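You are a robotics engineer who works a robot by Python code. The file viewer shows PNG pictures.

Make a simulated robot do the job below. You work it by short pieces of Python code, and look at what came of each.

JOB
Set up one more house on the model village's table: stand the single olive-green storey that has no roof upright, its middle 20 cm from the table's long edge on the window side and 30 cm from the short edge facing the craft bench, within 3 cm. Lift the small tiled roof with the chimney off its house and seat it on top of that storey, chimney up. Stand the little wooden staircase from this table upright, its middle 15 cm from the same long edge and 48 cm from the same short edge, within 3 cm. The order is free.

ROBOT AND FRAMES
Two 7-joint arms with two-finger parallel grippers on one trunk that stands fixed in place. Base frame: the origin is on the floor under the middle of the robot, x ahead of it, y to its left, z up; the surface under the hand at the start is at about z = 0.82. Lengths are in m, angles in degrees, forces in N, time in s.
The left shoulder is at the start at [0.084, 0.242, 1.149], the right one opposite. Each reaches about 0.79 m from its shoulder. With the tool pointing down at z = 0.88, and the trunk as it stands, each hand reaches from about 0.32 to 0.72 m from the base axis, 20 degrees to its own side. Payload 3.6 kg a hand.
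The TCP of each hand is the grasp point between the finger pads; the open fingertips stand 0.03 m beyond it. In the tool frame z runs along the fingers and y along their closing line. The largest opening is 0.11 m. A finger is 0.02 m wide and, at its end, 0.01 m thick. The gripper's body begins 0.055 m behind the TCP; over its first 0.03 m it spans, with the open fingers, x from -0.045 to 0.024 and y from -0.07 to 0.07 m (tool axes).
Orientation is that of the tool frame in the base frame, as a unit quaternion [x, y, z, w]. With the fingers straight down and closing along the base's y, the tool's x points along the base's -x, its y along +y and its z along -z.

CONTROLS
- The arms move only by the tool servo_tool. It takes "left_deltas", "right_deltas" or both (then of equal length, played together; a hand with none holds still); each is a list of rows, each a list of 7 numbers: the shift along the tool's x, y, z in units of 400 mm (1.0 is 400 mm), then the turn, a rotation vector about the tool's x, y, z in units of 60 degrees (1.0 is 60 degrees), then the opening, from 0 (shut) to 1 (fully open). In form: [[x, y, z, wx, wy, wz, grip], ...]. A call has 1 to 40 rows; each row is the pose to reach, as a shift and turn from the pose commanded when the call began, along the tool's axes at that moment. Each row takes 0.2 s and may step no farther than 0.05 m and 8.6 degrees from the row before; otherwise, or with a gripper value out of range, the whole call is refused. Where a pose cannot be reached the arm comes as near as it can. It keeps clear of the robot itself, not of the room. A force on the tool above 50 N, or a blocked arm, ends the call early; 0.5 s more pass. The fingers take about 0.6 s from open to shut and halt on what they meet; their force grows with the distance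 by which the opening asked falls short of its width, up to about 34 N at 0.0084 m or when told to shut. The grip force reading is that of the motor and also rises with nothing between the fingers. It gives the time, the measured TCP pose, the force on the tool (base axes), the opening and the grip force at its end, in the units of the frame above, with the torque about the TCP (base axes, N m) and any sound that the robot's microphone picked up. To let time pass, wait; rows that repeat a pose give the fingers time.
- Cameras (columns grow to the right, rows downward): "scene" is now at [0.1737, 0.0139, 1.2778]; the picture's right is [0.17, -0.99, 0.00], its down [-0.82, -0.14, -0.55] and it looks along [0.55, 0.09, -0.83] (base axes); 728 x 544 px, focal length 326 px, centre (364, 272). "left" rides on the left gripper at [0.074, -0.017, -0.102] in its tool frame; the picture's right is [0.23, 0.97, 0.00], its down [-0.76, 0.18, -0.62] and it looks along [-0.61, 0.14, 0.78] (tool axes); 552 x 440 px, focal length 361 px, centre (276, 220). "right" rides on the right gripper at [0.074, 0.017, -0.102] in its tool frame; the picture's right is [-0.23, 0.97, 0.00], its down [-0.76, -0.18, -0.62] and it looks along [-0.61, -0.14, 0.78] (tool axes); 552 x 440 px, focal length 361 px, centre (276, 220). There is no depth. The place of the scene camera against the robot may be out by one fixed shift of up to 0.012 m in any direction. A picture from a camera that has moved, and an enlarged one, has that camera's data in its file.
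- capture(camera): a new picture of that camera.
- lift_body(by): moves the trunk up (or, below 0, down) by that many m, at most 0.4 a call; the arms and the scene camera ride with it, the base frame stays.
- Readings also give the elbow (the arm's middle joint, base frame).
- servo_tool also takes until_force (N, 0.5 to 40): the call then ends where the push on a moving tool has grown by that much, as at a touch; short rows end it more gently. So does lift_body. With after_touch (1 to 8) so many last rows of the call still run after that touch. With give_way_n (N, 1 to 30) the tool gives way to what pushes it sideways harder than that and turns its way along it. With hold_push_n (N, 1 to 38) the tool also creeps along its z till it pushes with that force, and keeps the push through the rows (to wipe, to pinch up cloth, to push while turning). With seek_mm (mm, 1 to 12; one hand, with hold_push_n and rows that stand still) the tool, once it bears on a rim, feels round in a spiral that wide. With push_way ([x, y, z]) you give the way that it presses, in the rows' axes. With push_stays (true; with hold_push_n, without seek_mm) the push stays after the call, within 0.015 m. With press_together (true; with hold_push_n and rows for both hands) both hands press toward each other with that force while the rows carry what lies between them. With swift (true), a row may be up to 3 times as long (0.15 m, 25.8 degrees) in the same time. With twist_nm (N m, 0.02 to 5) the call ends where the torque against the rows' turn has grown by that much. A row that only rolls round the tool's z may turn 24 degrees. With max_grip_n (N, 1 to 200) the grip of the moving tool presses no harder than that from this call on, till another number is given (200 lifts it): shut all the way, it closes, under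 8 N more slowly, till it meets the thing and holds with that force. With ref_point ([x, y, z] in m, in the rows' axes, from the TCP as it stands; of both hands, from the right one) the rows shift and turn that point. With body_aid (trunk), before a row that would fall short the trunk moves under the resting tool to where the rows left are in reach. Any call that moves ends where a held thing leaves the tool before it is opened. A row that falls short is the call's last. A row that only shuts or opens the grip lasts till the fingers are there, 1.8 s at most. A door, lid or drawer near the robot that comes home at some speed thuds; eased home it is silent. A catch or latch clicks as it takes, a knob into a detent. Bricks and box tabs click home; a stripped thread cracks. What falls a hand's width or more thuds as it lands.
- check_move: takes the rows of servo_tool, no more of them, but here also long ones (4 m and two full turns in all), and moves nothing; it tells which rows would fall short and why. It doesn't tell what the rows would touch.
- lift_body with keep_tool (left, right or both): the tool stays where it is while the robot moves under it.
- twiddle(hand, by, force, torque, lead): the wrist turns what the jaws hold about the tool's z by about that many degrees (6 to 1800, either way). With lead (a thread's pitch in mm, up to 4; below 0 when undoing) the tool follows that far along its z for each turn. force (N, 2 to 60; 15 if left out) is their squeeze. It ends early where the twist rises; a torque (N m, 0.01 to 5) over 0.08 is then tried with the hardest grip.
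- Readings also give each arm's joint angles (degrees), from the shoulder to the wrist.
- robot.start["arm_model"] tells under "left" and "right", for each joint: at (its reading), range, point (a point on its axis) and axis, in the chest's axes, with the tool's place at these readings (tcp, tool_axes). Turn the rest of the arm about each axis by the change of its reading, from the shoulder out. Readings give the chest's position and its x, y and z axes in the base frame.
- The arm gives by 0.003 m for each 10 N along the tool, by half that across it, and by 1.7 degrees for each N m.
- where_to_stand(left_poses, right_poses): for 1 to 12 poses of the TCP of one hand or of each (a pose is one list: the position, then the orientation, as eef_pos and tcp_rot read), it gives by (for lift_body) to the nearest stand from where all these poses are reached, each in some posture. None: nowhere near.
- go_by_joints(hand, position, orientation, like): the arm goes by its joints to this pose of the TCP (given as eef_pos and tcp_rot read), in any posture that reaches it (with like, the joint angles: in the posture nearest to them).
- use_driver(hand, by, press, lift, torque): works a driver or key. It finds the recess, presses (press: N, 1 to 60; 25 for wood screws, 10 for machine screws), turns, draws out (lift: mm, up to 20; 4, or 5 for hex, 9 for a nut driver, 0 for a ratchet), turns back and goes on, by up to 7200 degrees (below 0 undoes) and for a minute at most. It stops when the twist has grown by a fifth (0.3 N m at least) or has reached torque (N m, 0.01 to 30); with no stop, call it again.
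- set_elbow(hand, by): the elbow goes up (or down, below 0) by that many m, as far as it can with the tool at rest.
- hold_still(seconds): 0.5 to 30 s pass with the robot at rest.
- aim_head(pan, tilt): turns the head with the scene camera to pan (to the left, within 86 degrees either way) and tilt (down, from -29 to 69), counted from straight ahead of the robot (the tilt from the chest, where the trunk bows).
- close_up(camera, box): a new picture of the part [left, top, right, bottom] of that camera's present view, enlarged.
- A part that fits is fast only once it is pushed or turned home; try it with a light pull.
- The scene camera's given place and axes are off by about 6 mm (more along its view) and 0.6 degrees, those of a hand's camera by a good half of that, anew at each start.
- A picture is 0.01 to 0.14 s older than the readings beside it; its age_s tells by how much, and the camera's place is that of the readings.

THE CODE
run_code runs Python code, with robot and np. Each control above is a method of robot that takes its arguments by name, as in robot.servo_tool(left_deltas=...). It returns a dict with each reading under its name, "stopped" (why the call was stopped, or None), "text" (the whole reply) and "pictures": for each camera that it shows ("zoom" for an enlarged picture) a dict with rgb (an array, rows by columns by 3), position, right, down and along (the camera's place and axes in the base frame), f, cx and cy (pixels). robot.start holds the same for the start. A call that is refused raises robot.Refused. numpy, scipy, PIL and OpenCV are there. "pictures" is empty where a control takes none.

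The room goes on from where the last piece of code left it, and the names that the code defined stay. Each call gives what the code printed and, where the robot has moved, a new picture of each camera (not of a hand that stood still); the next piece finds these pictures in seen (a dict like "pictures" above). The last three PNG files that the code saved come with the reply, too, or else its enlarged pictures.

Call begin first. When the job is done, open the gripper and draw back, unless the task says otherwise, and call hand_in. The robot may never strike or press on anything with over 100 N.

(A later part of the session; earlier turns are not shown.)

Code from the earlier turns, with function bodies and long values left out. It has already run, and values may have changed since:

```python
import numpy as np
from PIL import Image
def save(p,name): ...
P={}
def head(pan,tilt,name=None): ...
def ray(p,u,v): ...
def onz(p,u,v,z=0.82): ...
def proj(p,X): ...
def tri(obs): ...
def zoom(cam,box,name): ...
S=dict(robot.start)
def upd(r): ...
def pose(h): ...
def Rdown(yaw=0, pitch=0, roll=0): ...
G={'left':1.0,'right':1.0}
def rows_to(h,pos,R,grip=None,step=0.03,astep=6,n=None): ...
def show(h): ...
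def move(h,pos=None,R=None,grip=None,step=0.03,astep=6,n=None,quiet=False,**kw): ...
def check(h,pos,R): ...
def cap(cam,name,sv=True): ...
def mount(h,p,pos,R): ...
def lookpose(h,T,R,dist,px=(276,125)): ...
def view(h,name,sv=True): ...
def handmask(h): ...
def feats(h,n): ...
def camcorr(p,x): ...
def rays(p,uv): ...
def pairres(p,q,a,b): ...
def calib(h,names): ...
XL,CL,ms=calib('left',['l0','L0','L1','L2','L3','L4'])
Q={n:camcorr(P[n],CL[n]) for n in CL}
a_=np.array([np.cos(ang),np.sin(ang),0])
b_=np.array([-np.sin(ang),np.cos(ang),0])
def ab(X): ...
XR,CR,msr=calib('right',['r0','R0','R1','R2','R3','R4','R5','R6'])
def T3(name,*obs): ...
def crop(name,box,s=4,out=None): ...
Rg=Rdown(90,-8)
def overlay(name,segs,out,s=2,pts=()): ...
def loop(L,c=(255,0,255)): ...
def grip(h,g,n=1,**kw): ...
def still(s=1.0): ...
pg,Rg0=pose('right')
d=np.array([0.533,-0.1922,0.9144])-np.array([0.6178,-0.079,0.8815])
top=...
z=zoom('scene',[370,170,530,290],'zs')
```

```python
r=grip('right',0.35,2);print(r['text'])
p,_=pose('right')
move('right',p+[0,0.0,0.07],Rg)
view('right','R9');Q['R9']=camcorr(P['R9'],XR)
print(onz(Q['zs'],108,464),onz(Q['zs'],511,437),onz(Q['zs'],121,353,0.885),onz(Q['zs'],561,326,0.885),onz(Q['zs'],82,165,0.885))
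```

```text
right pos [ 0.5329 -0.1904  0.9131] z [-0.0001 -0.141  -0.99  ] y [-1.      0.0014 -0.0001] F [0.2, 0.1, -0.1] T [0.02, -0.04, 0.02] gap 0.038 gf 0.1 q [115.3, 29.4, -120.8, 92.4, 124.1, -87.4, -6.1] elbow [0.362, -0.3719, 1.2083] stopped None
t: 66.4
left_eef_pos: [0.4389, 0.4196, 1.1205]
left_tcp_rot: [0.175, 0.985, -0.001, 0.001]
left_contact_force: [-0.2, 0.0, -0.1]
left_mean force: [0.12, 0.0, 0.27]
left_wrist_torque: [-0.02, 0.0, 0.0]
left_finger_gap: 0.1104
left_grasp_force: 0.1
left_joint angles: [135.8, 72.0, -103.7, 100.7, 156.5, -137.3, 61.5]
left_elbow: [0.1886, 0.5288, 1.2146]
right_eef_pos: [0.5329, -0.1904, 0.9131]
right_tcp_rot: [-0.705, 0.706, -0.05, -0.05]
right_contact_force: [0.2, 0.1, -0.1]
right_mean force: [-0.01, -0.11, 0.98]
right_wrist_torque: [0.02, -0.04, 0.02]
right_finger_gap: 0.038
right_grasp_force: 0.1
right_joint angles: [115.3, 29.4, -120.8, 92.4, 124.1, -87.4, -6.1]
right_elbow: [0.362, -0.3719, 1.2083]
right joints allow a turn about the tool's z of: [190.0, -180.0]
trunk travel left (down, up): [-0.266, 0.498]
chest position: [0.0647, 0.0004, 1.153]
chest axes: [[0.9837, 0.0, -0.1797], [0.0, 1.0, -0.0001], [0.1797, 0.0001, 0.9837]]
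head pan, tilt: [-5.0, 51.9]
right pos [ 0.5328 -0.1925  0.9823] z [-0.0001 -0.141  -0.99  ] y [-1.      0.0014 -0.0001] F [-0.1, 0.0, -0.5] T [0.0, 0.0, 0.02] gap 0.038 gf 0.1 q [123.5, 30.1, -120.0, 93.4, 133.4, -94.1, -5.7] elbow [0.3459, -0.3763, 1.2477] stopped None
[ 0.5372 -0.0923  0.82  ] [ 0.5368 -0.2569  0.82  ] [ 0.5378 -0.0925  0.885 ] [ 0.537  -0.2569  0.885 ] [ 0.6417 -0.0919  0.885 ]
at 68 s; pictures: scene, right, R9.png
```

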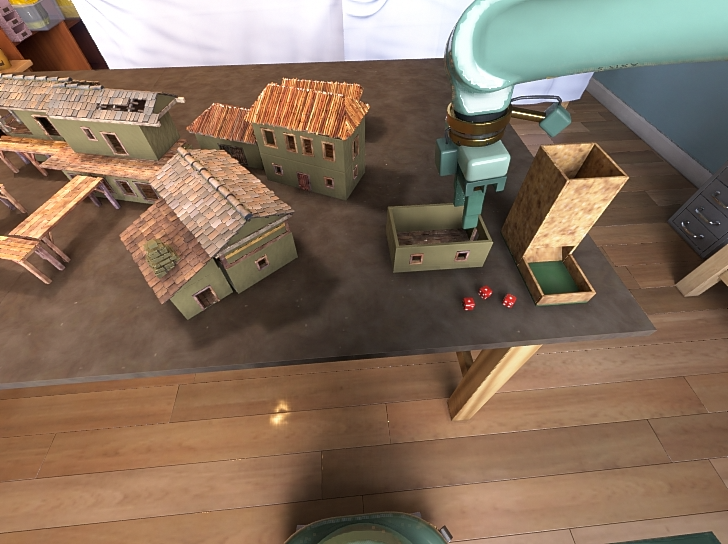

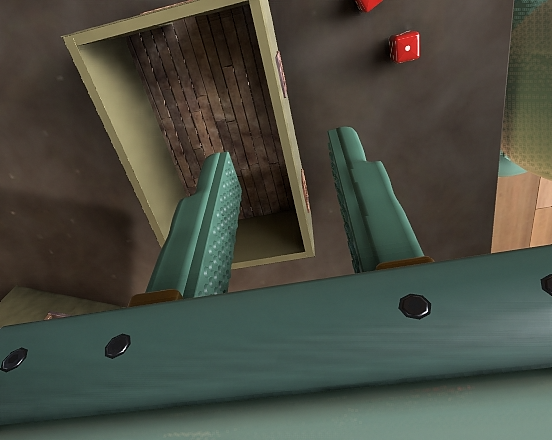

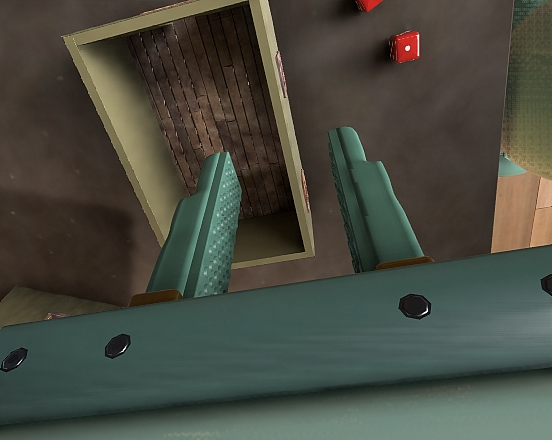

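```python
for uv in [(315,255),(62,37),(268,0)]: print(onz(Q['R9'],*uv,z=0.885))
print('edge',onz(Q['R9'],513,0),onz(Q['R9'],491,250))
move('right',[0.5345,-0.176,0.93],Rg)
move('right',[0.5345,-0.176,0.878],Rg,step=0.01,until_force=4)
grip('right',0.15)
grip('right',0.0,4,max_grip_n=200)
view('right','R10',False)
pg,_=pose('right')
move('right',pg+[0,0,0.008],Rg,step=0.004)
view('right','R11',False)
r=still(2.0);print(S['right_mean force'])
view('right','R12',False)
im=np.hstack([P[n]['rgb'] for n in('R10','R11','R12')]);Image.fromarray(im.astype(np.uint8)).save('cmp.png')
```

```text
[ 0.5301 -0.0986  0.885 ]
[ 0.6355 -0.2623  0.885 ]
[ 0.5271 -0.2546  0.885 ]
edge [ 0.3793 -0.2222  0.82  ] [ 0.3788 -0.0255  0.82  ]
right pos [ 0.5338 -0.1766  0.9293] z [-0.0015 -0.1424 -0.9898] y [-1.      0.0015  0.0013] F [-0.7, -0.2, -1.1] T [0.02, 0.01, 0.03] gap 0.038 gf 0.0 q [116.7, 27.2, -120.2, 91.6, 126.9, -89.0, -4.7] elbow [0.3652, -0.3595, 1.2195] stopped None
right pos [ 0.5339 -0.1745  0.8788] z [-0.0011 -0.1368 -0.9906] y [-1.     -0.0041  0.0017] F [0.7, -0.5, -0.2] T [0.0, 0.04, 0.0] gap 0.038 gf 0.1 q [110.2, 26.2, -120.4, 89.4, 120.3, -84.4, -5.7] elbow [0.3692, -0.3584, 1.1878] stopped None
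right pos [ 0.5343 -0.1744  0.879 ] z [-0.0038 -0.137  -0.9906] y [-1.     -0.0054  0.0046] F [0.1, 0.1, -0.7] T [0.0, -0.02, 0.02] gap 0.0183 gf 0.1 q [110.1, 26.1, -120.4, 89.2, 120.5, -84.6, -5.9] elbow [0.3715, -0.3565, 1.1886] stopped None
right pos [ 0.5338 -0.1742  0.8788] z [-0.0039 -0.1369 -0.9906] y [-1.     -0.0039  0.0045] F [-0.2, 0.1, 1.3] T [0.0, -0.05, -0.04] gap 0.0054 gf 34.4 q [110.1, 26.1, -120.4, 89.3, 120.4, -84.5, -5.7] elbow [0.3715, -0.3565, 1.1886] stopped None
right pos [ 0.5348 -0.1743  0.8863] z [-0.0003 -0.1382 -0.9904] y [-1.      0.0042 -0.0003] F [0.0, 0.6, -1.1] T [-0.01, 0.02, -0.03] gap 0.0054 gf 33.8 q [112.6, 26.2, -121.6, 90.4, 121.8, -84.2, -5.3] elbow [0.3703, -0.3581, 1.1962] stopped None
left meanF [0.6, -1.0, 0.7] T [0.01, 0.0, 0.0] gap 0.1104
right meanF [-0.2, -0.1, -0.4] T [-0.02, 0.0, 0.02] gap 0.0054
[0.07, -0.04, -0.5]
at 76 s; pictures: scene, right, cmp.png
```

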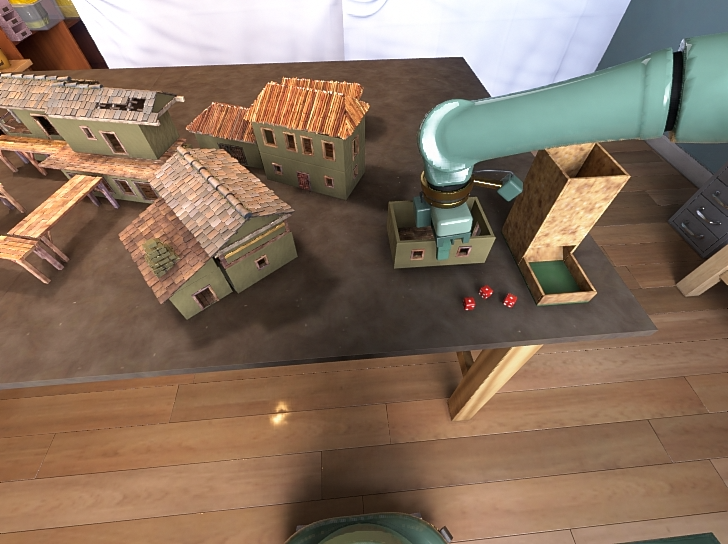

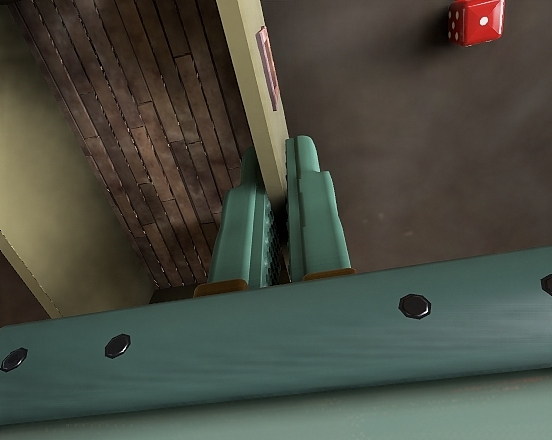

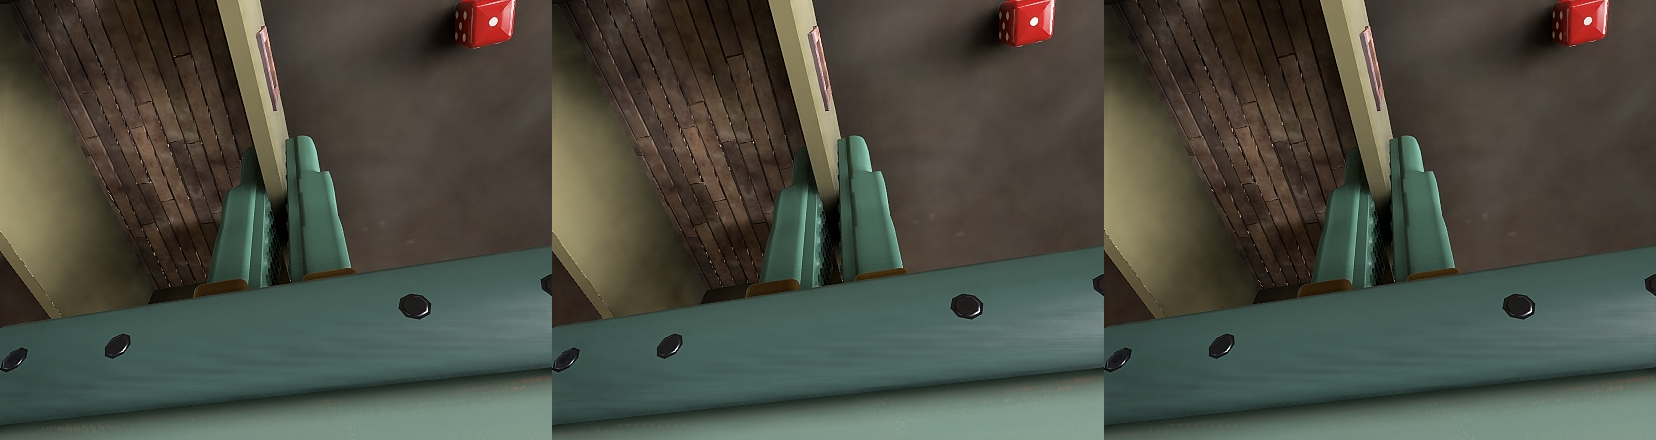

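```python
move('right',[0.5335,-0.1935,0.887],Rg,step=0.006)
move('right',[0.5335,-0.1935,0.876],Rg,step=0.002,until_force=2)
```

```text
right pos [ 0.5334 -0.194   0.8868] z [ 0.0033 -0.1354 -0.9908] y [-1.     -0.0072 -0.0023] F [0.6, 0.3, -1.1] T [0.01, 0.02, 0.0] gap 0.0054 gf 33.9 q [112.6, 29.2, -121.7, 91.8, 120.7, -84.2, -7.1] elbow [0.3672, -0.3718, 1.1929] stopped None
right pos [ 0.5331 -0.1941  0.8784] z [-0.0016 -0.1369 -0.9906] y [-1.      0.0029  0.0012] F [0.0, -0.2, -1.1] T [-0.01, 0.02, -0.02] gap 0.0054 gf 33.6 q [111.7, 29.1, -121.8, 91.5, 119.9, -83.6, -6.7] elbow [0.3675, -0.3715, 1.1869] stopped stopped in row 6 (right hand): the force on the tool changed by as much as was asked; the commanded pose now lies on the row's line, as far along as the tool got
at 79 s; pictures: scene, right
```

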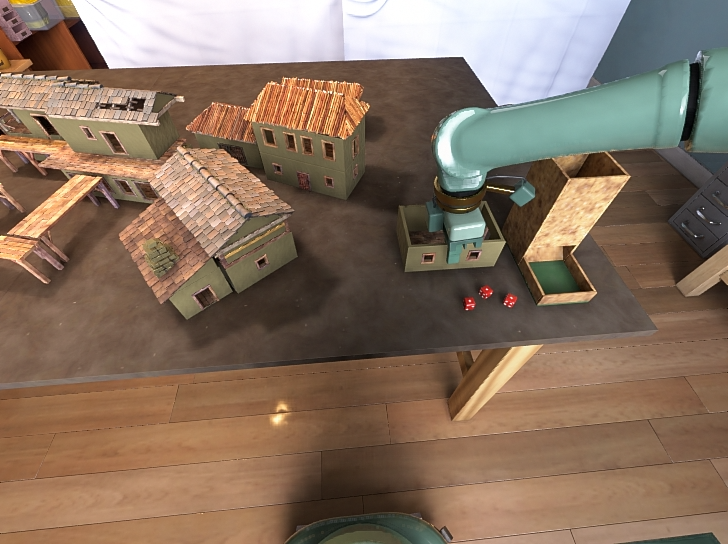

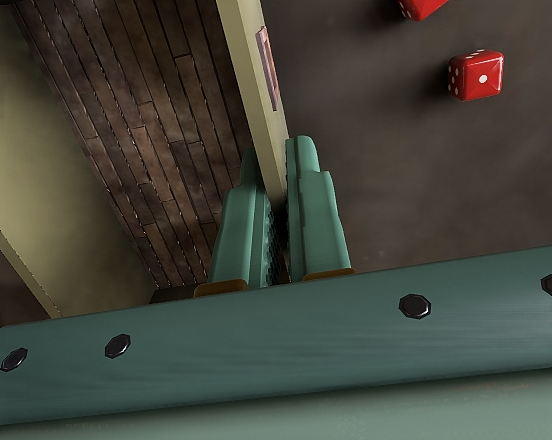

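```python
grip('right',0.4,2)
move('right',[0.533,-0.194,1.02],Rg)
view('right','R13');Q['R13']=camcorr(P['R13'],XR)
move('right',[0.53,-0.19,1.09],Rdown(45,0),grip=1.0,quiet=True)
move('right',[0.50,-0.19,1.09],Rdown(0,0))
view('right','R14');Q['R14']=camcorr(P['R14'],XR)
```

```text
right pos [ 0.5336 -0.194   0.8779] z [-0.0044 -0.1369 -0.9906] y [-1.      0.0031  0.004 ] F [0.1, 0.1, 0.2] T [0.0, 0.03, -0.03] gap 0.0444 gf 0.1 q [111.5, 29.0, -121.8, 91.2, 119.9, -83.6, -6.9] elbow [0.3674, -0.3726, 1.1888] stopped None
right pos [ 0.5333 -0.1923  1.021 ] z [ 0.0111 -0.1439 -0.9895] y [-0.9999  0.002  -0.0115] F [0.3, -0.2, 0.2] T [0.01, -0.02, 0.0] gap 0.0444 gf 0.0 q [127.6, 30.3, -118.3, 92.6, 138.5, -99.5, -4.6] elbow [0.3433, -0.3781, 1.2663] stopped None
right pos [ 0.4979 -0.1887  1.0893] z [-0.002 -0.008 -1.   ] y [-0.006  1.    -0.008] F [-0.1, 1.1, 0.2] T [0.02, 0.01, -0.03] gap 0.1096 gf 0.0 q [140.3, 34.6, -121.2, 98.2, 150.6, -97.4, 81.5] elbow [0.3011, -0.3971, 1.3127] stopped None
at 85 s; pictures: scene, right, R13.png, R14.png
```

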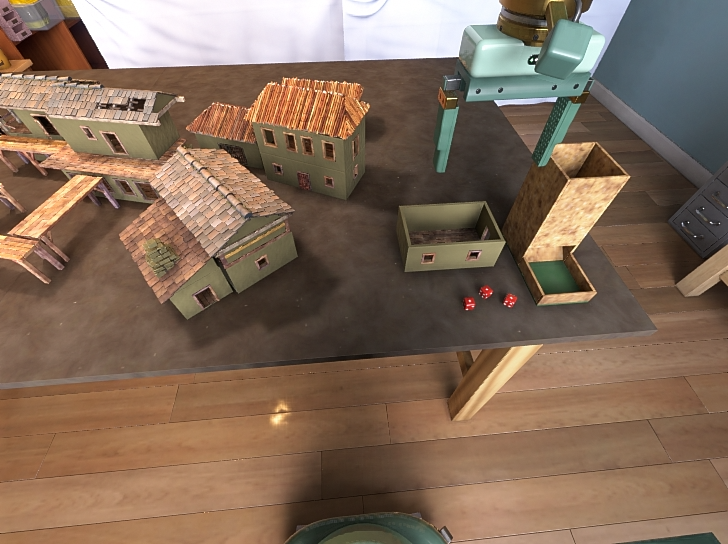

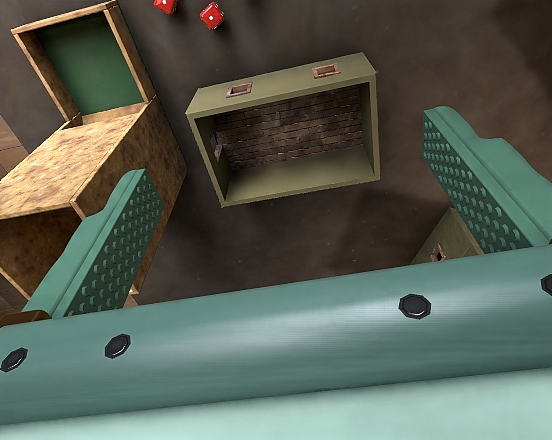

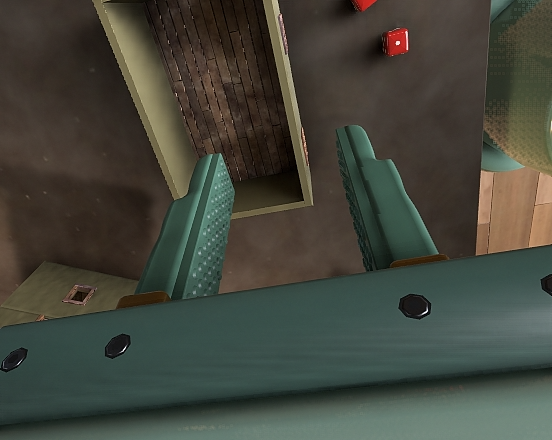

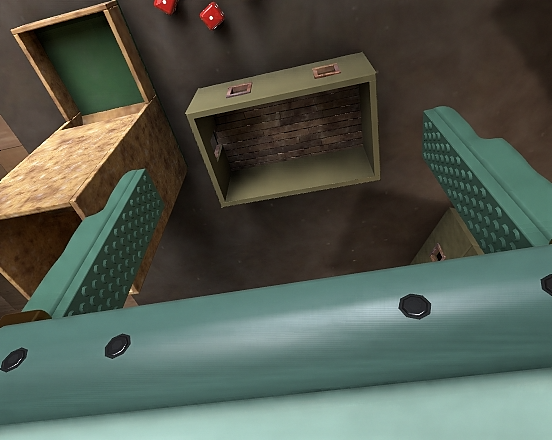

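```python
C=[onz(Q['R14'],*uv,z=0.885) for uv in [(186,114),(376,73),(380,180),(222,208)]]
print(np.array(C),np.mean(C,0)); print(onz(Q['R13'],313,205,0.885))
T3('tower top NL',('R14',71,202),('R5',392,188))
T3('tower top FL',('R5',459,243),('R4',194,297))
move('right',[0.36,-0.42,1.14],Rdown(0,0),quiet=True)
move('left',[0.50,0.29,1.07],Rdown(-52.7,0))
view('left','L5');Q['L5']=camcorr(P['L5'],XL)
move('left',[0.505,0.283,1.02],Rdown(-52.7,0))
view('left','L6');Q['L6']=camcorr(P['L6'],XL)
```

```text
[[ 0.5306 -0.2809  0.885 ]
 [ 0.5312 -0.116   0.885 ]
 [ 0.6357 -0.1174  0.885 ]
 [ 0.6359 -0.2817  0.885 ]] [ 0.5833 -0.199   0.885 ]
[ 0.5304 -0.117   0.885 ]
tower top NL [ 0.5274 -0.3275  1.0116] err [[-0.1, 2.6], [-1.0, -2.0]]
tower top FL [ 0.5834 -0.316   1.0276] err [[-3.6, -12.1], [1.8, 11.4]]
  !! right hand out of reach, approached as far as the arm can: row 10 (row 10: joint 1, 5 at its end (1 is at the shoulder); short by 0.027 m and 0.0 degrees)
left pos [0.5025 0.288  1.0697] z [-0.0027  0.0036 -1.    ] y [0.7984 0.6021 0.    ] F [-0.3, 0.3, -0.1] T [-0.01, -0.01, 0.01] gap 0.1104 gf 0.0 q [118.1, 53.0, -93.9, 98.9, 144.5, -122.5, 35.8] elbow [0.2867, 0.4723, 1.213] stopped None
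left pos [0.5048 0.285  1.02  ] z [ 0.008   0.0027 -1.    ] y [0.7929 0.6093 0.008 ] F [-0.7, 0.7, -0.1] T [0.0, -0.03, -0.02] gap 0.1104 gf 0.0 q [111.0, 54.0, -92.9, 101.6, 135.3, -115.6, 33.8] elbow [0.2888, 0.477, 1.1884] stopped None
at 90 s; pictures: scene, right, left, L5.png, L6.png
```

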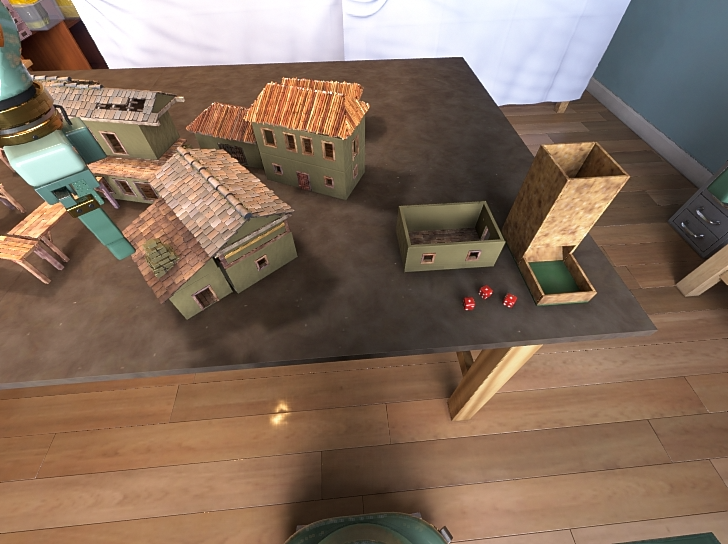

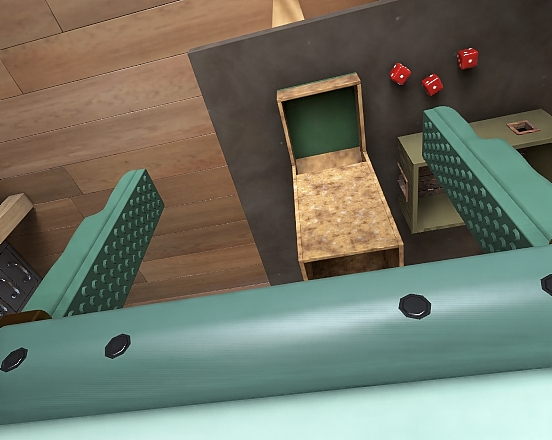

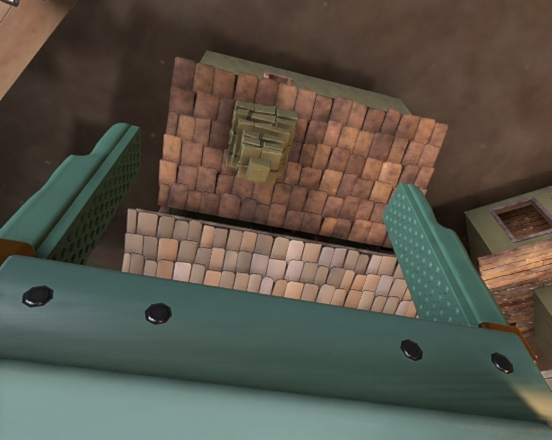

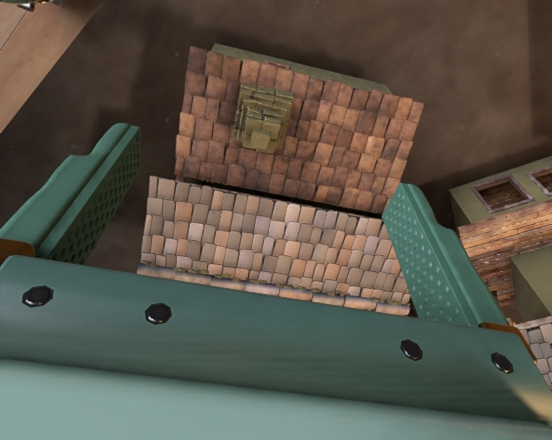

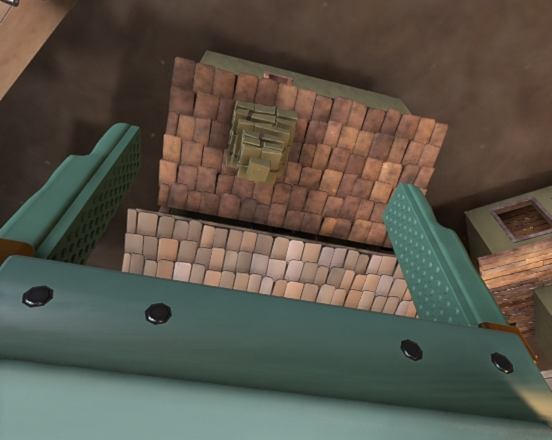

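```python
show('right')
z=zoom('left',[210,90,320,190],'zL6');Q['zL6']=camcorr(z,XL)
z=zoom('left',[150,30,460,278],'zL6w');Q['zL6w']=camcorr(z,XL)
crop('zL3',(270,150,430,320),4)
```

```text
right pos [ 0.3728 -0.3978  1.1343] z [ 0.006 -0.    -1.   ] y [0.002 1.    0.   ] F [-0.3, -0.2, -0.2] T [0.06, 0.0, 0.01] gap 0.1096 gf 0.0 q [167.3, 76.7, -130.3, 115.3, 164.3, -136.3, 88.4] elbow [0.1394, -0.539, 1.2281] stopped None
at 90 s; pictures: zL6.png, zL6w.png, zL3_c.png
```

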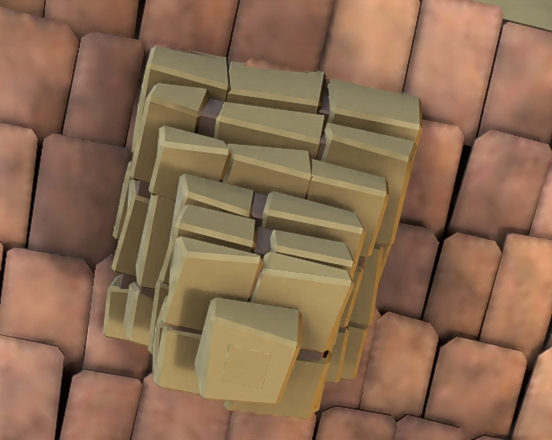

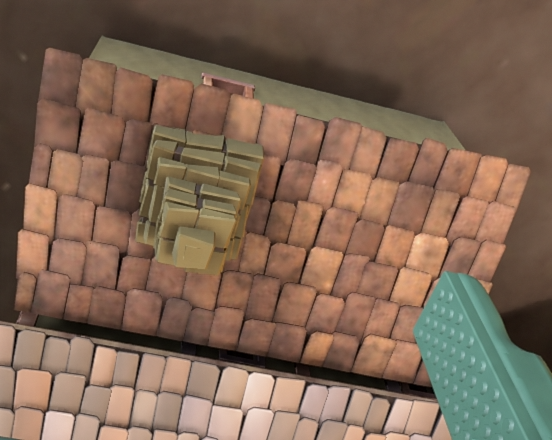

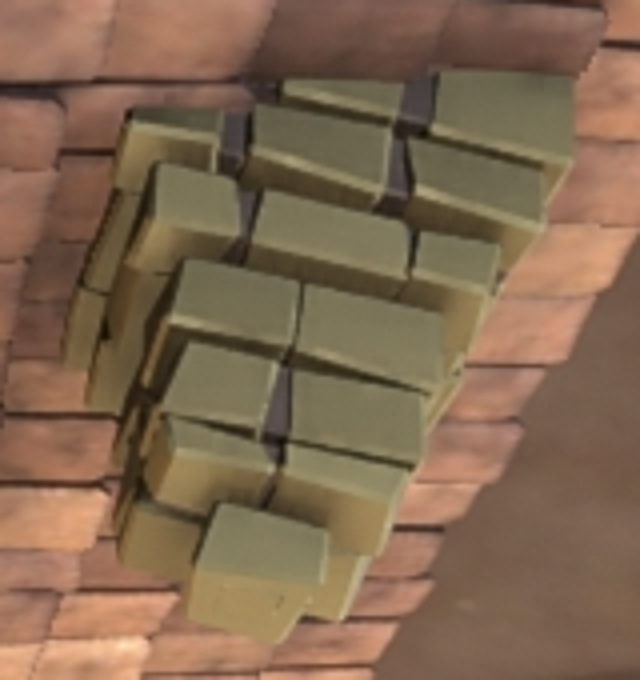

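```python
def TA(name,*obs):
    X,e=tri([(Q[n],u,v) for n,u,v in obs]);print(name,'ab',ab(X),'err',np.array(e).tolist());return X
k=lambda u,v:('zL3',270+u/4,150+v/4)
TA('base L',('zL6',152,46),('zL4c',163,72),k(575,75))
TA('base R',('zL6',420,96),('zL4c',375,110))
TA('t3 L top',('zL6',158,145),('zL4c',161,180),k(497,293))
TA('t3 R top',('zL6',386,197),('zL4c',333,225))
TA('shaft bot L',('zL6',182,175),('zL4c',180,203),k(445,314))
TA('shaft top L',('zL6',176,251),('zL4c',168,290),k(402,490))
TA('shaft top R',('zL6',350,288),('zL4c',288,324))
TA('shaft top back L',('zL6',157,385),('zL4c',166,357),k(155,490))
TA('cap front L',('zL6',210,320),('zL4c',193,343),k(322,585))
TA('cap back R',('zL6',276,402),('zL4c',243,385),k(190,620))
TA('cap mid',('zL6',245,366),('zL4c',217,360),k(255,608))
c1=TA('c1',('zL6w',45,48),('zL3',503,81),('zL4',54,95))
c2=TA('c2',('zL6w',530,168),('zL4',517,205),('L1',294,209))
TA('c4',('zL6w',15,312),('zL4',52,312),('L0',157,72))
TA('annex bot 1',('zL6w',103,36),('zL4',119,8),('L2',337,2))
TA('annex bot 2',('zL6w',447,121),('zL4',480,99))
```

```text
base L ab [ 0.5521 -0.0865  0.8971] err [[-1.4, -0.6], [1.3, 0.4], [0.1, -0.1]]
base R ab [ 0.5923 -0.0851  0.8956] err [[0.1, 0.1], [0.0, -0.3]]
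t3 L top ab [ 0.5558 -0.0907  0.9194] err [[-0.2, -3.5], [0.1, 1.1], [-0.7, -0.0]]
t3 R top ab [ 0.5881 -0.0907  0.9205] err [[1.8, 0.9], [-1.2, -0.9]]
shaft bot L ab [ 0.5597 -0.0943  0.9202] err [[-1.0, -0.7], [0.2, -1.2], [-0.6, 0.5]]
shaft top L ab [ 0.5608 -0.0961  0.9388] err [[-0.2, -0.2], [-0.9, -2.8], [-1.0, 1.0]]
shaft top R ab [ 0.5834 -0.0939  0.9427] err [[0.8, 0.4], [-0.5, -0.5]]
shaft top back L ab [ 0.5624 -0.1162  0.9411] err [[2.6, 7.1], [1.4, 5.4], [4.7, -3.7]]
cap front L ab [ 0.5668 -0.1008  0.9461] err [[1.8, 0.3], [-1.6, -1.6], [-0.5, 0.4]]
cap back R ab [ 0.5774 -0.1106  0.9463] err [[-0.0, -0.2], [-0.1, -0.6], [-0.2, 0.2]]
cap mid ab [ 0.5722 -0.1056  0.9463] err [[-0.2, -4.5], [0.7, 3.4], [-0.1, -0.7]]
c1 ab [ 0.511  -0.0717  0.8908] err [[0.1, 0.5], [0.2, 0.1], [-0.0, -0.4]]
c2 ab [ 0.694  -0.07    0.8921] err [[-0.2, -2.0], [-1.6, -0.7], [-0.6, 0.9]]
c4 ab [ 0.5129 -0.1597  0.9273] err [[-1.5, 1.4], [-0.8, -2.6], [0.4, 1.5]]
annex bot 1 ab [ 0.5207 -0.0826  0.8191] err [[-1.6, -0.4], [0.6, -1.3], [-0.7, 0.6]]
annex bot 2 ab [ 0.6848 -0.0804  0.8218] err [[-0.8, -0.5], [0.8, 0.5]]
at 90 s; pictures: none, as the robot has not moved
```

```python
def AB(a,b,z): return a*a_+b*b_+np.array([0,0,z])
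Rr=Rdown(37.9-90,0)
head(28,52)
ch=AB(0.5722,-0.105,0.0);print(ch)
move('left',ch+[0,0,1.0],Rr,grip=0.5)
move('left',ch+[0,0,0.953],Rr,step=0.008,until_force=3)
view('left','L7',False);Q['L7']=camcorr(P['L7'],XL)
zoom('scene',[250,110,490,290],'zs1')
```

```text
[0.5188 0.2632 0.    ]
left pos [0.518  0.2635 1.0008] z [-0.0062 -0.0036 -1.    ] y [ 0.7913  0.6114 -0.0071] F [-0.1, 0.6, 0.5] T [-0.04, -0.02, 0.01] gap 0.0551 gf 0.1 q [108.0, 49.8, -92.8, 98.6, 132.5, -112.7, 33.4] elbow [0.3065, 0.4598, 1.1771] stopped None
left pos [0.5198 0.2624 0.9527] z [ 0.0035  0.0027 -1.    ] y [0.7858 0.6184 0.0045] F [0.0, -0.1, -0.4] T [0.01, -0.02, 0.01] gap 0.0551 gf 0.1 q [101.5, 49.8, -92.7, 99.0, 124.2, -106.9, 31.4] elbow [0.3075, 0.4609, 1.1519] stopped None
at 96 s; pictures: scene, left, zs1.png
```

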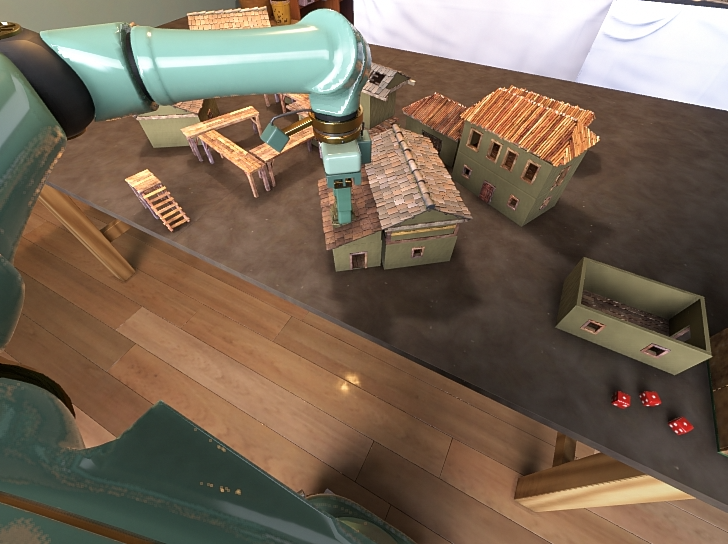

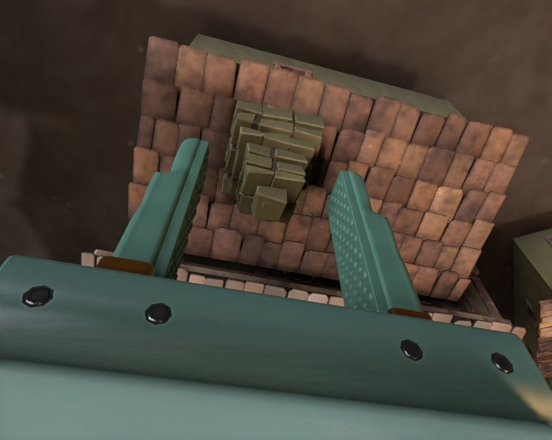

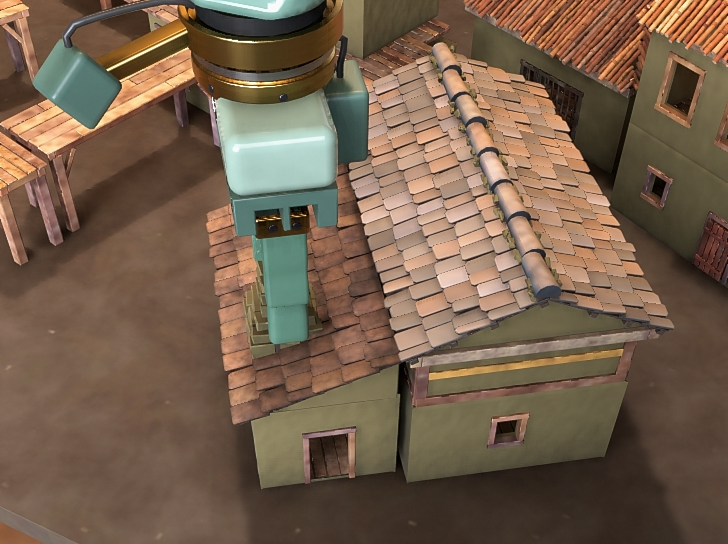

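```python
pos,R=pose('left')
X=onz(Q['L7'],268,208,0.9463);print('cap in tool',R.inv().apply(X-pos))
upd(robot.servo_tool(left_deltas=[[0,0,0,0,0,0,g] for g in (0.42,0.36,0.32,0.28,0.24,0.2)]));G['left']=0.2;show('left')
grip('left',0.0,3)
view('left','L8',False);Q['L8']=camcorr(P['L8'],XL)
zoom('scene',[315,205,415,280],'zs2')
```

```text
cap in tool [ 0.0004 -0.0006  0.0064]
left pos [0.5197 0.2627 0.9524] z [ 0.0009  0.0018 -1.    ] y [0.7858 0.6184 0.0018] F [-0.1, -0.3, 1.5] T [-0.02, -0.01, 0.0] gap 0.0254 gf 14.4 q [101.4, 49.8, -92.7, 98.9, 124.3, -106.9, 31.3] elbow [0.3101, 0.4581, 1.1513] stopped None
left pos [0.5195 0.2624 0.9524] z [ 0.0009  0.0018 -1.    ] y [0.7858 0.6184 0.0018] F [0.2, 0.9, 1.6] T [-0.01, -0.01, 0.04] gap 0.025 gf 32.5 q [101.5, 49.8, -92.7, 99.0, 124.3, -106.9, 31.4] elbow [0.3101, 0.4581, 1.1513] stopped None
at 98 s; pictures: scene, left, zs2.png
```

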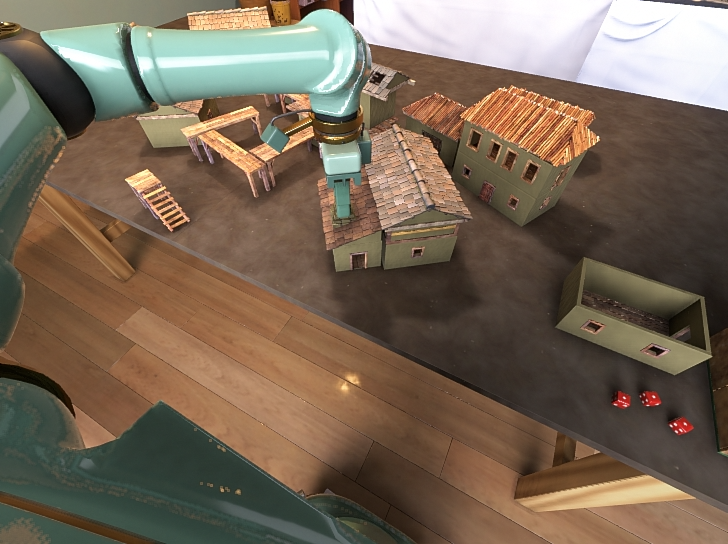

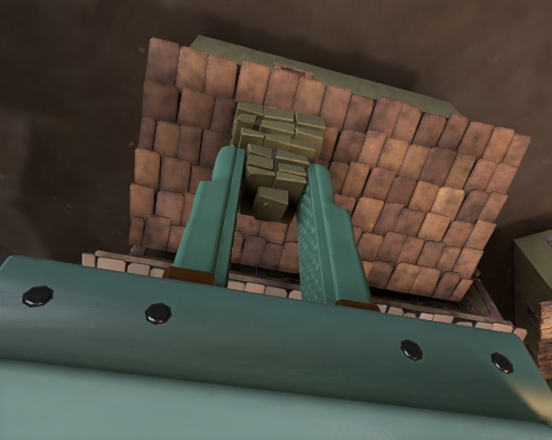

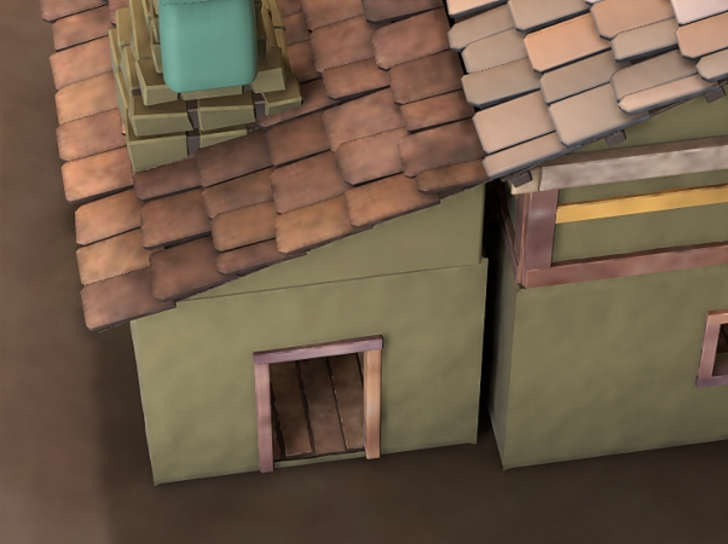

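```python
pos_g,R_g=pose('left')
def rel(h,dw,n=2,rot=None,**kw):
    p,R=pose(h)
    return move(h,p+np.array(dw),R if rot is None else rot*R,n=n,**kw)
rel('left',[0,0,0.0045],n=3,until_force=4)
r=still(1.0);print(S['left_mean force'])
zoom('scene',[315,205,415,280],'zs3')
```

```text
left pos [0.519  0.2623 0.9558] z [-0.0027  0.0035 -1.    ] y [0.7847 0.6198 0.0001] F [0.0, -0.2, -0.6] T [0.01, 0.02, -0.03] gap 0.025 gf 33.0 q [102.0, 49.7, -92.7, 98.8, 125.1, -107.5, 31.5] elbow [0.3031, 0.4603, 1.1549] stopped None
left meanF [-0.3, -0.4, 0.7] T [0.01, 0.03, 0.03] gap 0.025
right meanF [0.7, 0.2, -0.1] T [0.0, 0.01, -0.02] gap 0.1096
[0.04, 0.21, -0.54]
at 100 s; pictures: scene, left, zs3.png
```

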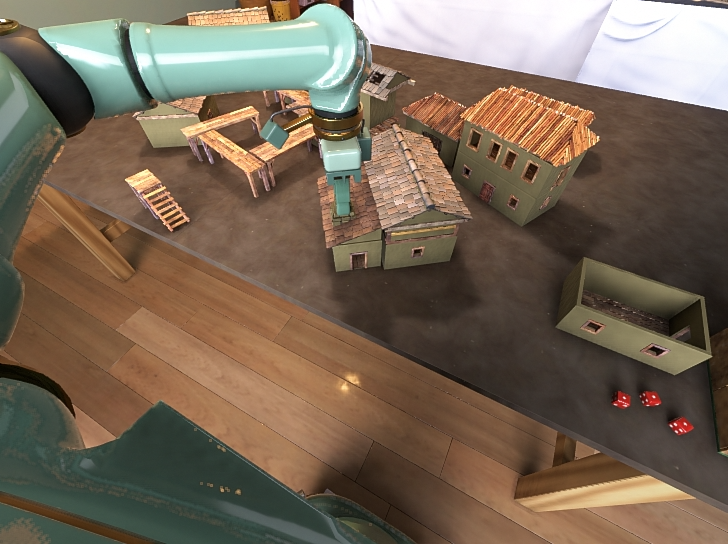

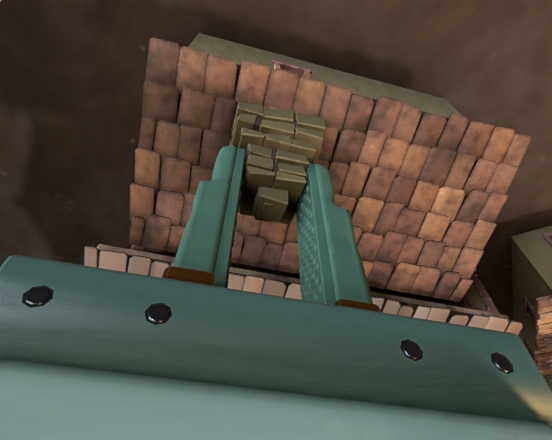

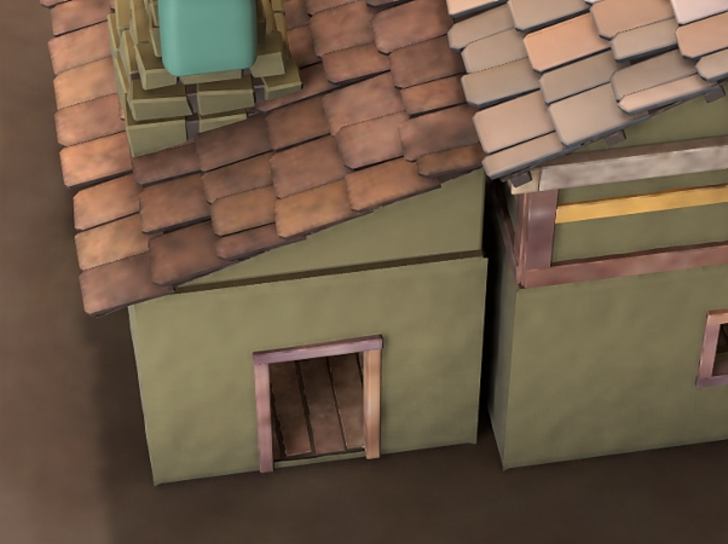

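```python
rel('left',b_*0.005+[0,0,0.0015],n=3,until_force=3)
zoom('scene',[315,205,415,280],'zs4')
```

```text
left pos [0.5148 0.2678 0.9592] z [-0.0009  0.0027 -1.    ] y [0.7847 0.6198 0.0009] F [-0.3, -0.3, -0.2] T [0.0, 0.0, -0.01] gap 0.025 gf 32.5 q [102.2, 50.7, -92.7, 99.6, 125.3, -107.7, 31.5] elbow [0.3037, 0.4625, 1.1542] stopped None
at 101 s; pictures: scene, left, zs4.png
```

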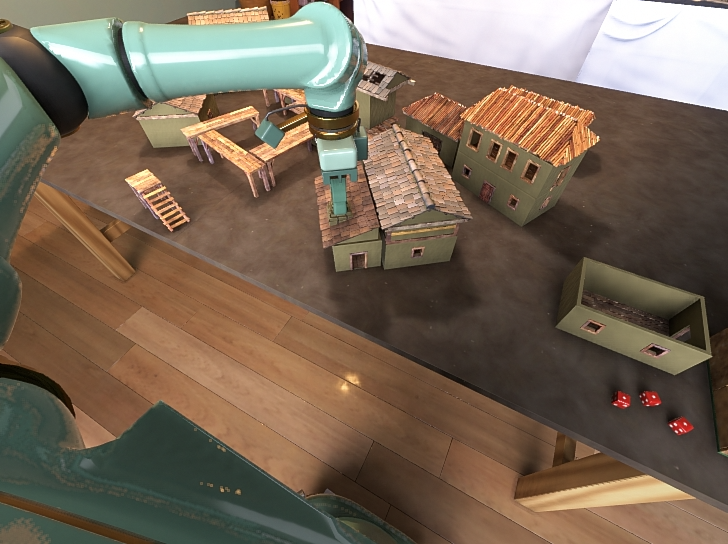

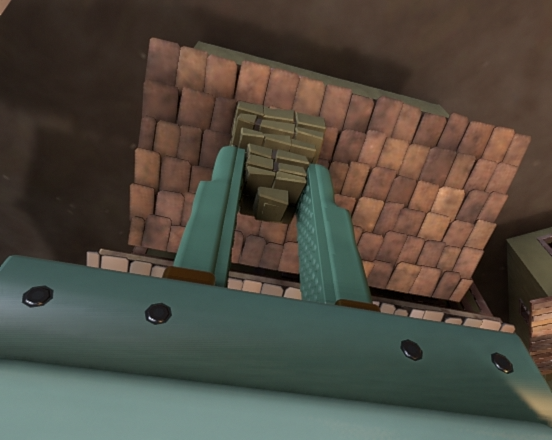

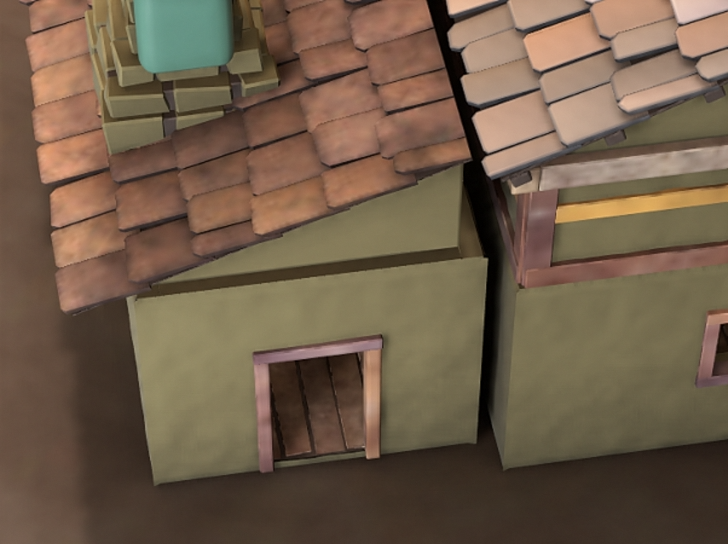

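```python
rel('left',b_*0.011+[0,0,0.003],n=4,until_force=3)
rel('left',[0,0,0.03],n=6,until_force=3)
zoom('scene',[290,170,430,275],'zs5')
view('left','L9',False);Q['L9']=camcorr(P['L9'],XL)
```

```text
left pos [0.5101 0.276  0.9614] z [-0.0009  0.0027 -1.    ] y [0.7847 0.6198 0.0009] F [0.2, -0.5, -0.2] T [-0.03, 0.01, 0.01] gap 0.025 gf 32.7 q [102.7, 52.6, -92.6, 101.2, 125.8, -108.2, 31.4] elbow [0.2978, 0.4713, 1.1555] stopped None
left pos [0.5096 0.2749 0.9905] z [-0.0009  0.0027 -1.    ] y [0.7847 0.6198 0.0009] F [0.0, 0.1, -1.4] T [-0.02, 0.0, -0.02] gap 0.025 gf 32.1 q [106.6, 52.6, -92.6, 101.0, 130.6, -111.9, 33.0] elbow [0.2954, 0.4719, 1.1717] stopped None
at 104 s; pictures: scene, left, zs5.png
```

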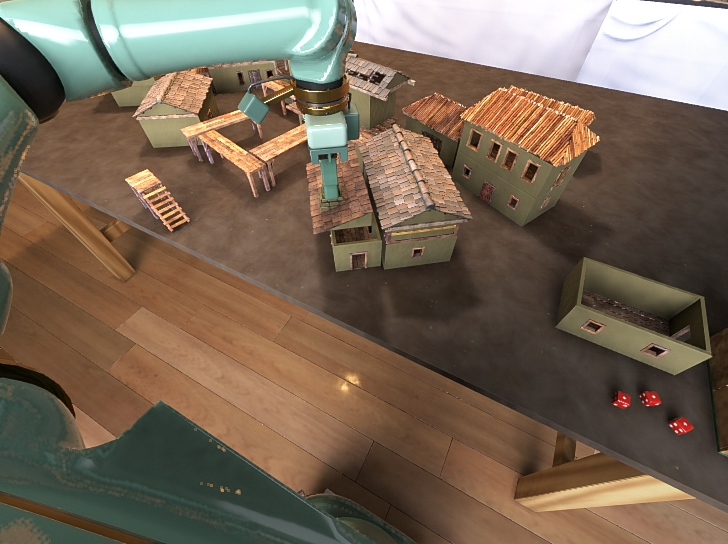

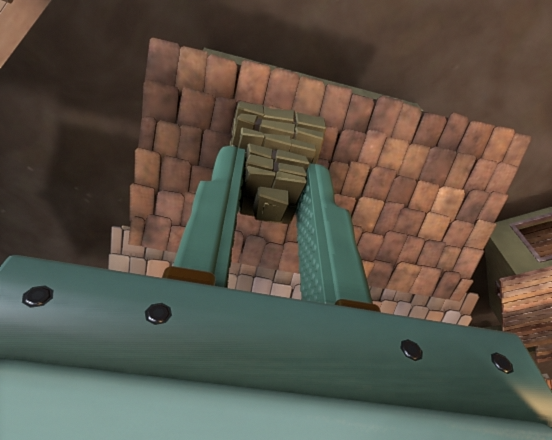

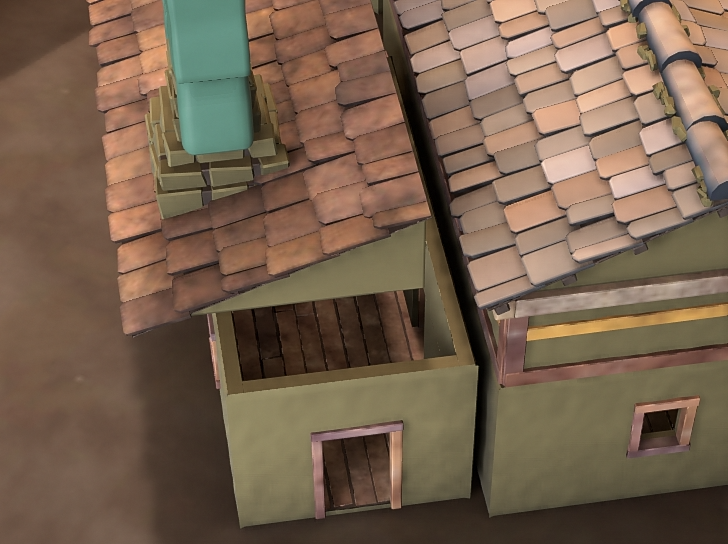

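```python
move('left',[0.49,0.29,1.10],Rr,step=0.02)
def qq(R): return list(map(float,R.as_quat()))
for nm,p,R in [('A',[0.567,-0.229,0.953],Rdown(0,0)),('B',[0.599,-0.169,0.953],Rdown(180,0)),('A-',[0.55,-0.229,0.953],Rdown(0,0)),('mid',[0.50,-0.02,0.888],Rdown(0,0))]:
    print(nm,robot.where_to_stand(left_poses=[p+qq(R)])['text'])
```

```text
left pos [0.4878 0.2912 1.0996] z [ 0.0009  0.0018 -1.    ] y [0.7919 0.6107 0.0018] F [0.9, 0.2, -1.6] T [0.02, 0.0, 0.04] gap 0.025 gf 32.9 q [123.2, 54.1, -94.7, 100.0, 150.4, -126.5, 39.3] elbow [0.2777, 0.4792, 1.2284] stopped None
A by: None
B by: None
A- by: None
mid by: -0.1
at 106 s; pictures: scene, left
```

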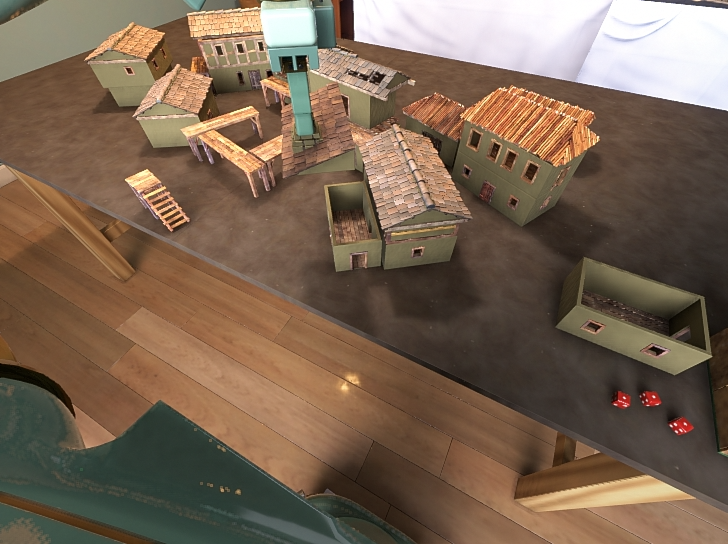

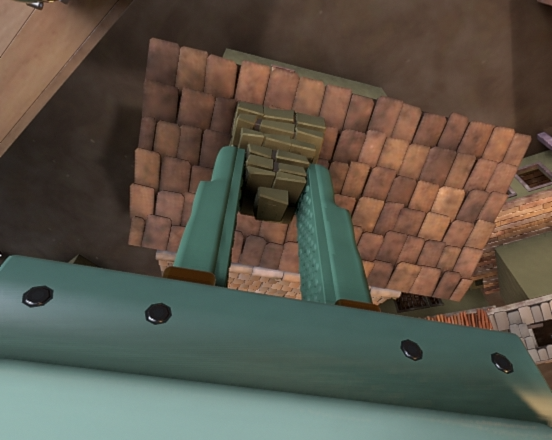

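```python
move('left',[0.47,0.26,1.16],Rdown(-70,0),step=0.02,astep=5)
move('left',[0.47,0.17,1.18],Rdown(-130,0),step=0.02,astep=5)
check('left',[0.45,0.10,1.25],Rdown(-180,15))
```

```text
left pos [0.4706 0.2622 1.1623] z [-0.0002 -0.0072 -1.    ] y [ 0.9409  0.3386 -0.0026] F [0.2, 0.2, -0.4] T [0.0, 0.03, 0.02] gap 0.025 gf 32.0 q [130.5, 49.5, -93.2, 98.5, 163.0, -134.5, 31.7] elbow [0.2803, 0.4603, 1.262] stopped None
left pos [0.472  0.1673 1.1784] z [ 0.0045 -0.0001 -1.    ] y [ 0.7678 -0.6407  0.0035] F [-0.2, 0.3, -0.7] T [0.0, 0.01, 0.01] gap 0.025 gf 32.7 q [132.4, 35.7, -93.6, 94.7, 163.4, -128.4, -22.5] elbow [0.3126, 0.402, 1.2947] stopped None
left hand would fall short: row 1, 2, 3, 4, 5, 6, 7, 8, 9 (row 1: joint 5 at its end (1 is at the shoulder); short by 0.01 m and 5.0 degrees; another posture of the arm reaches the last pose; with body_aid the robot looks for a place from which the rows are in reach)
at 110 s; pictures: scene, left
```

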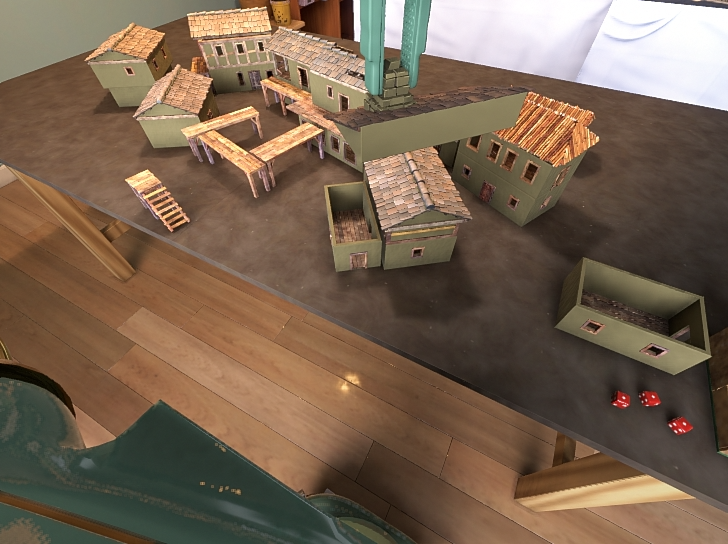

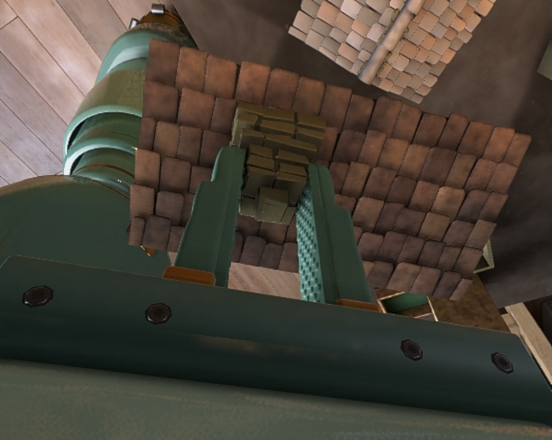

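```python
move('left',[0.47,0.12,1.16],Rdown(-180,0),step=0.02,astep=5)
for p,R in [([0.42,-0.22,1.02],Rdown(80,65)),([0.42,-0.18,1.02],Rdown(80,65)),([0.42,-0.20,1.05],Rdown(70,60))]:
    check('right',p,R)
head(5,35)
z=zoom('scene',[150,130,550,430],'zs6')
```

```text
left pos [0.4683 0.1217 1.1603] z [-0.002  0.002 -1.   ] y [ 0.008 -1.    -0.002] F [0.3, -0.1, -1.2] T [0.03, -0.01, 0.0] gap 0.025 gf 32.8 q [122.6, 29.0, -82.2, 94.2, 162.3, -135.4, -59.3] elbow [0.3486, 0.37, 1.2592] stopped None
every row is in reach
every row is in reach
every row is in reach
at 114 s; pictures: scene, left, zs6.png
```

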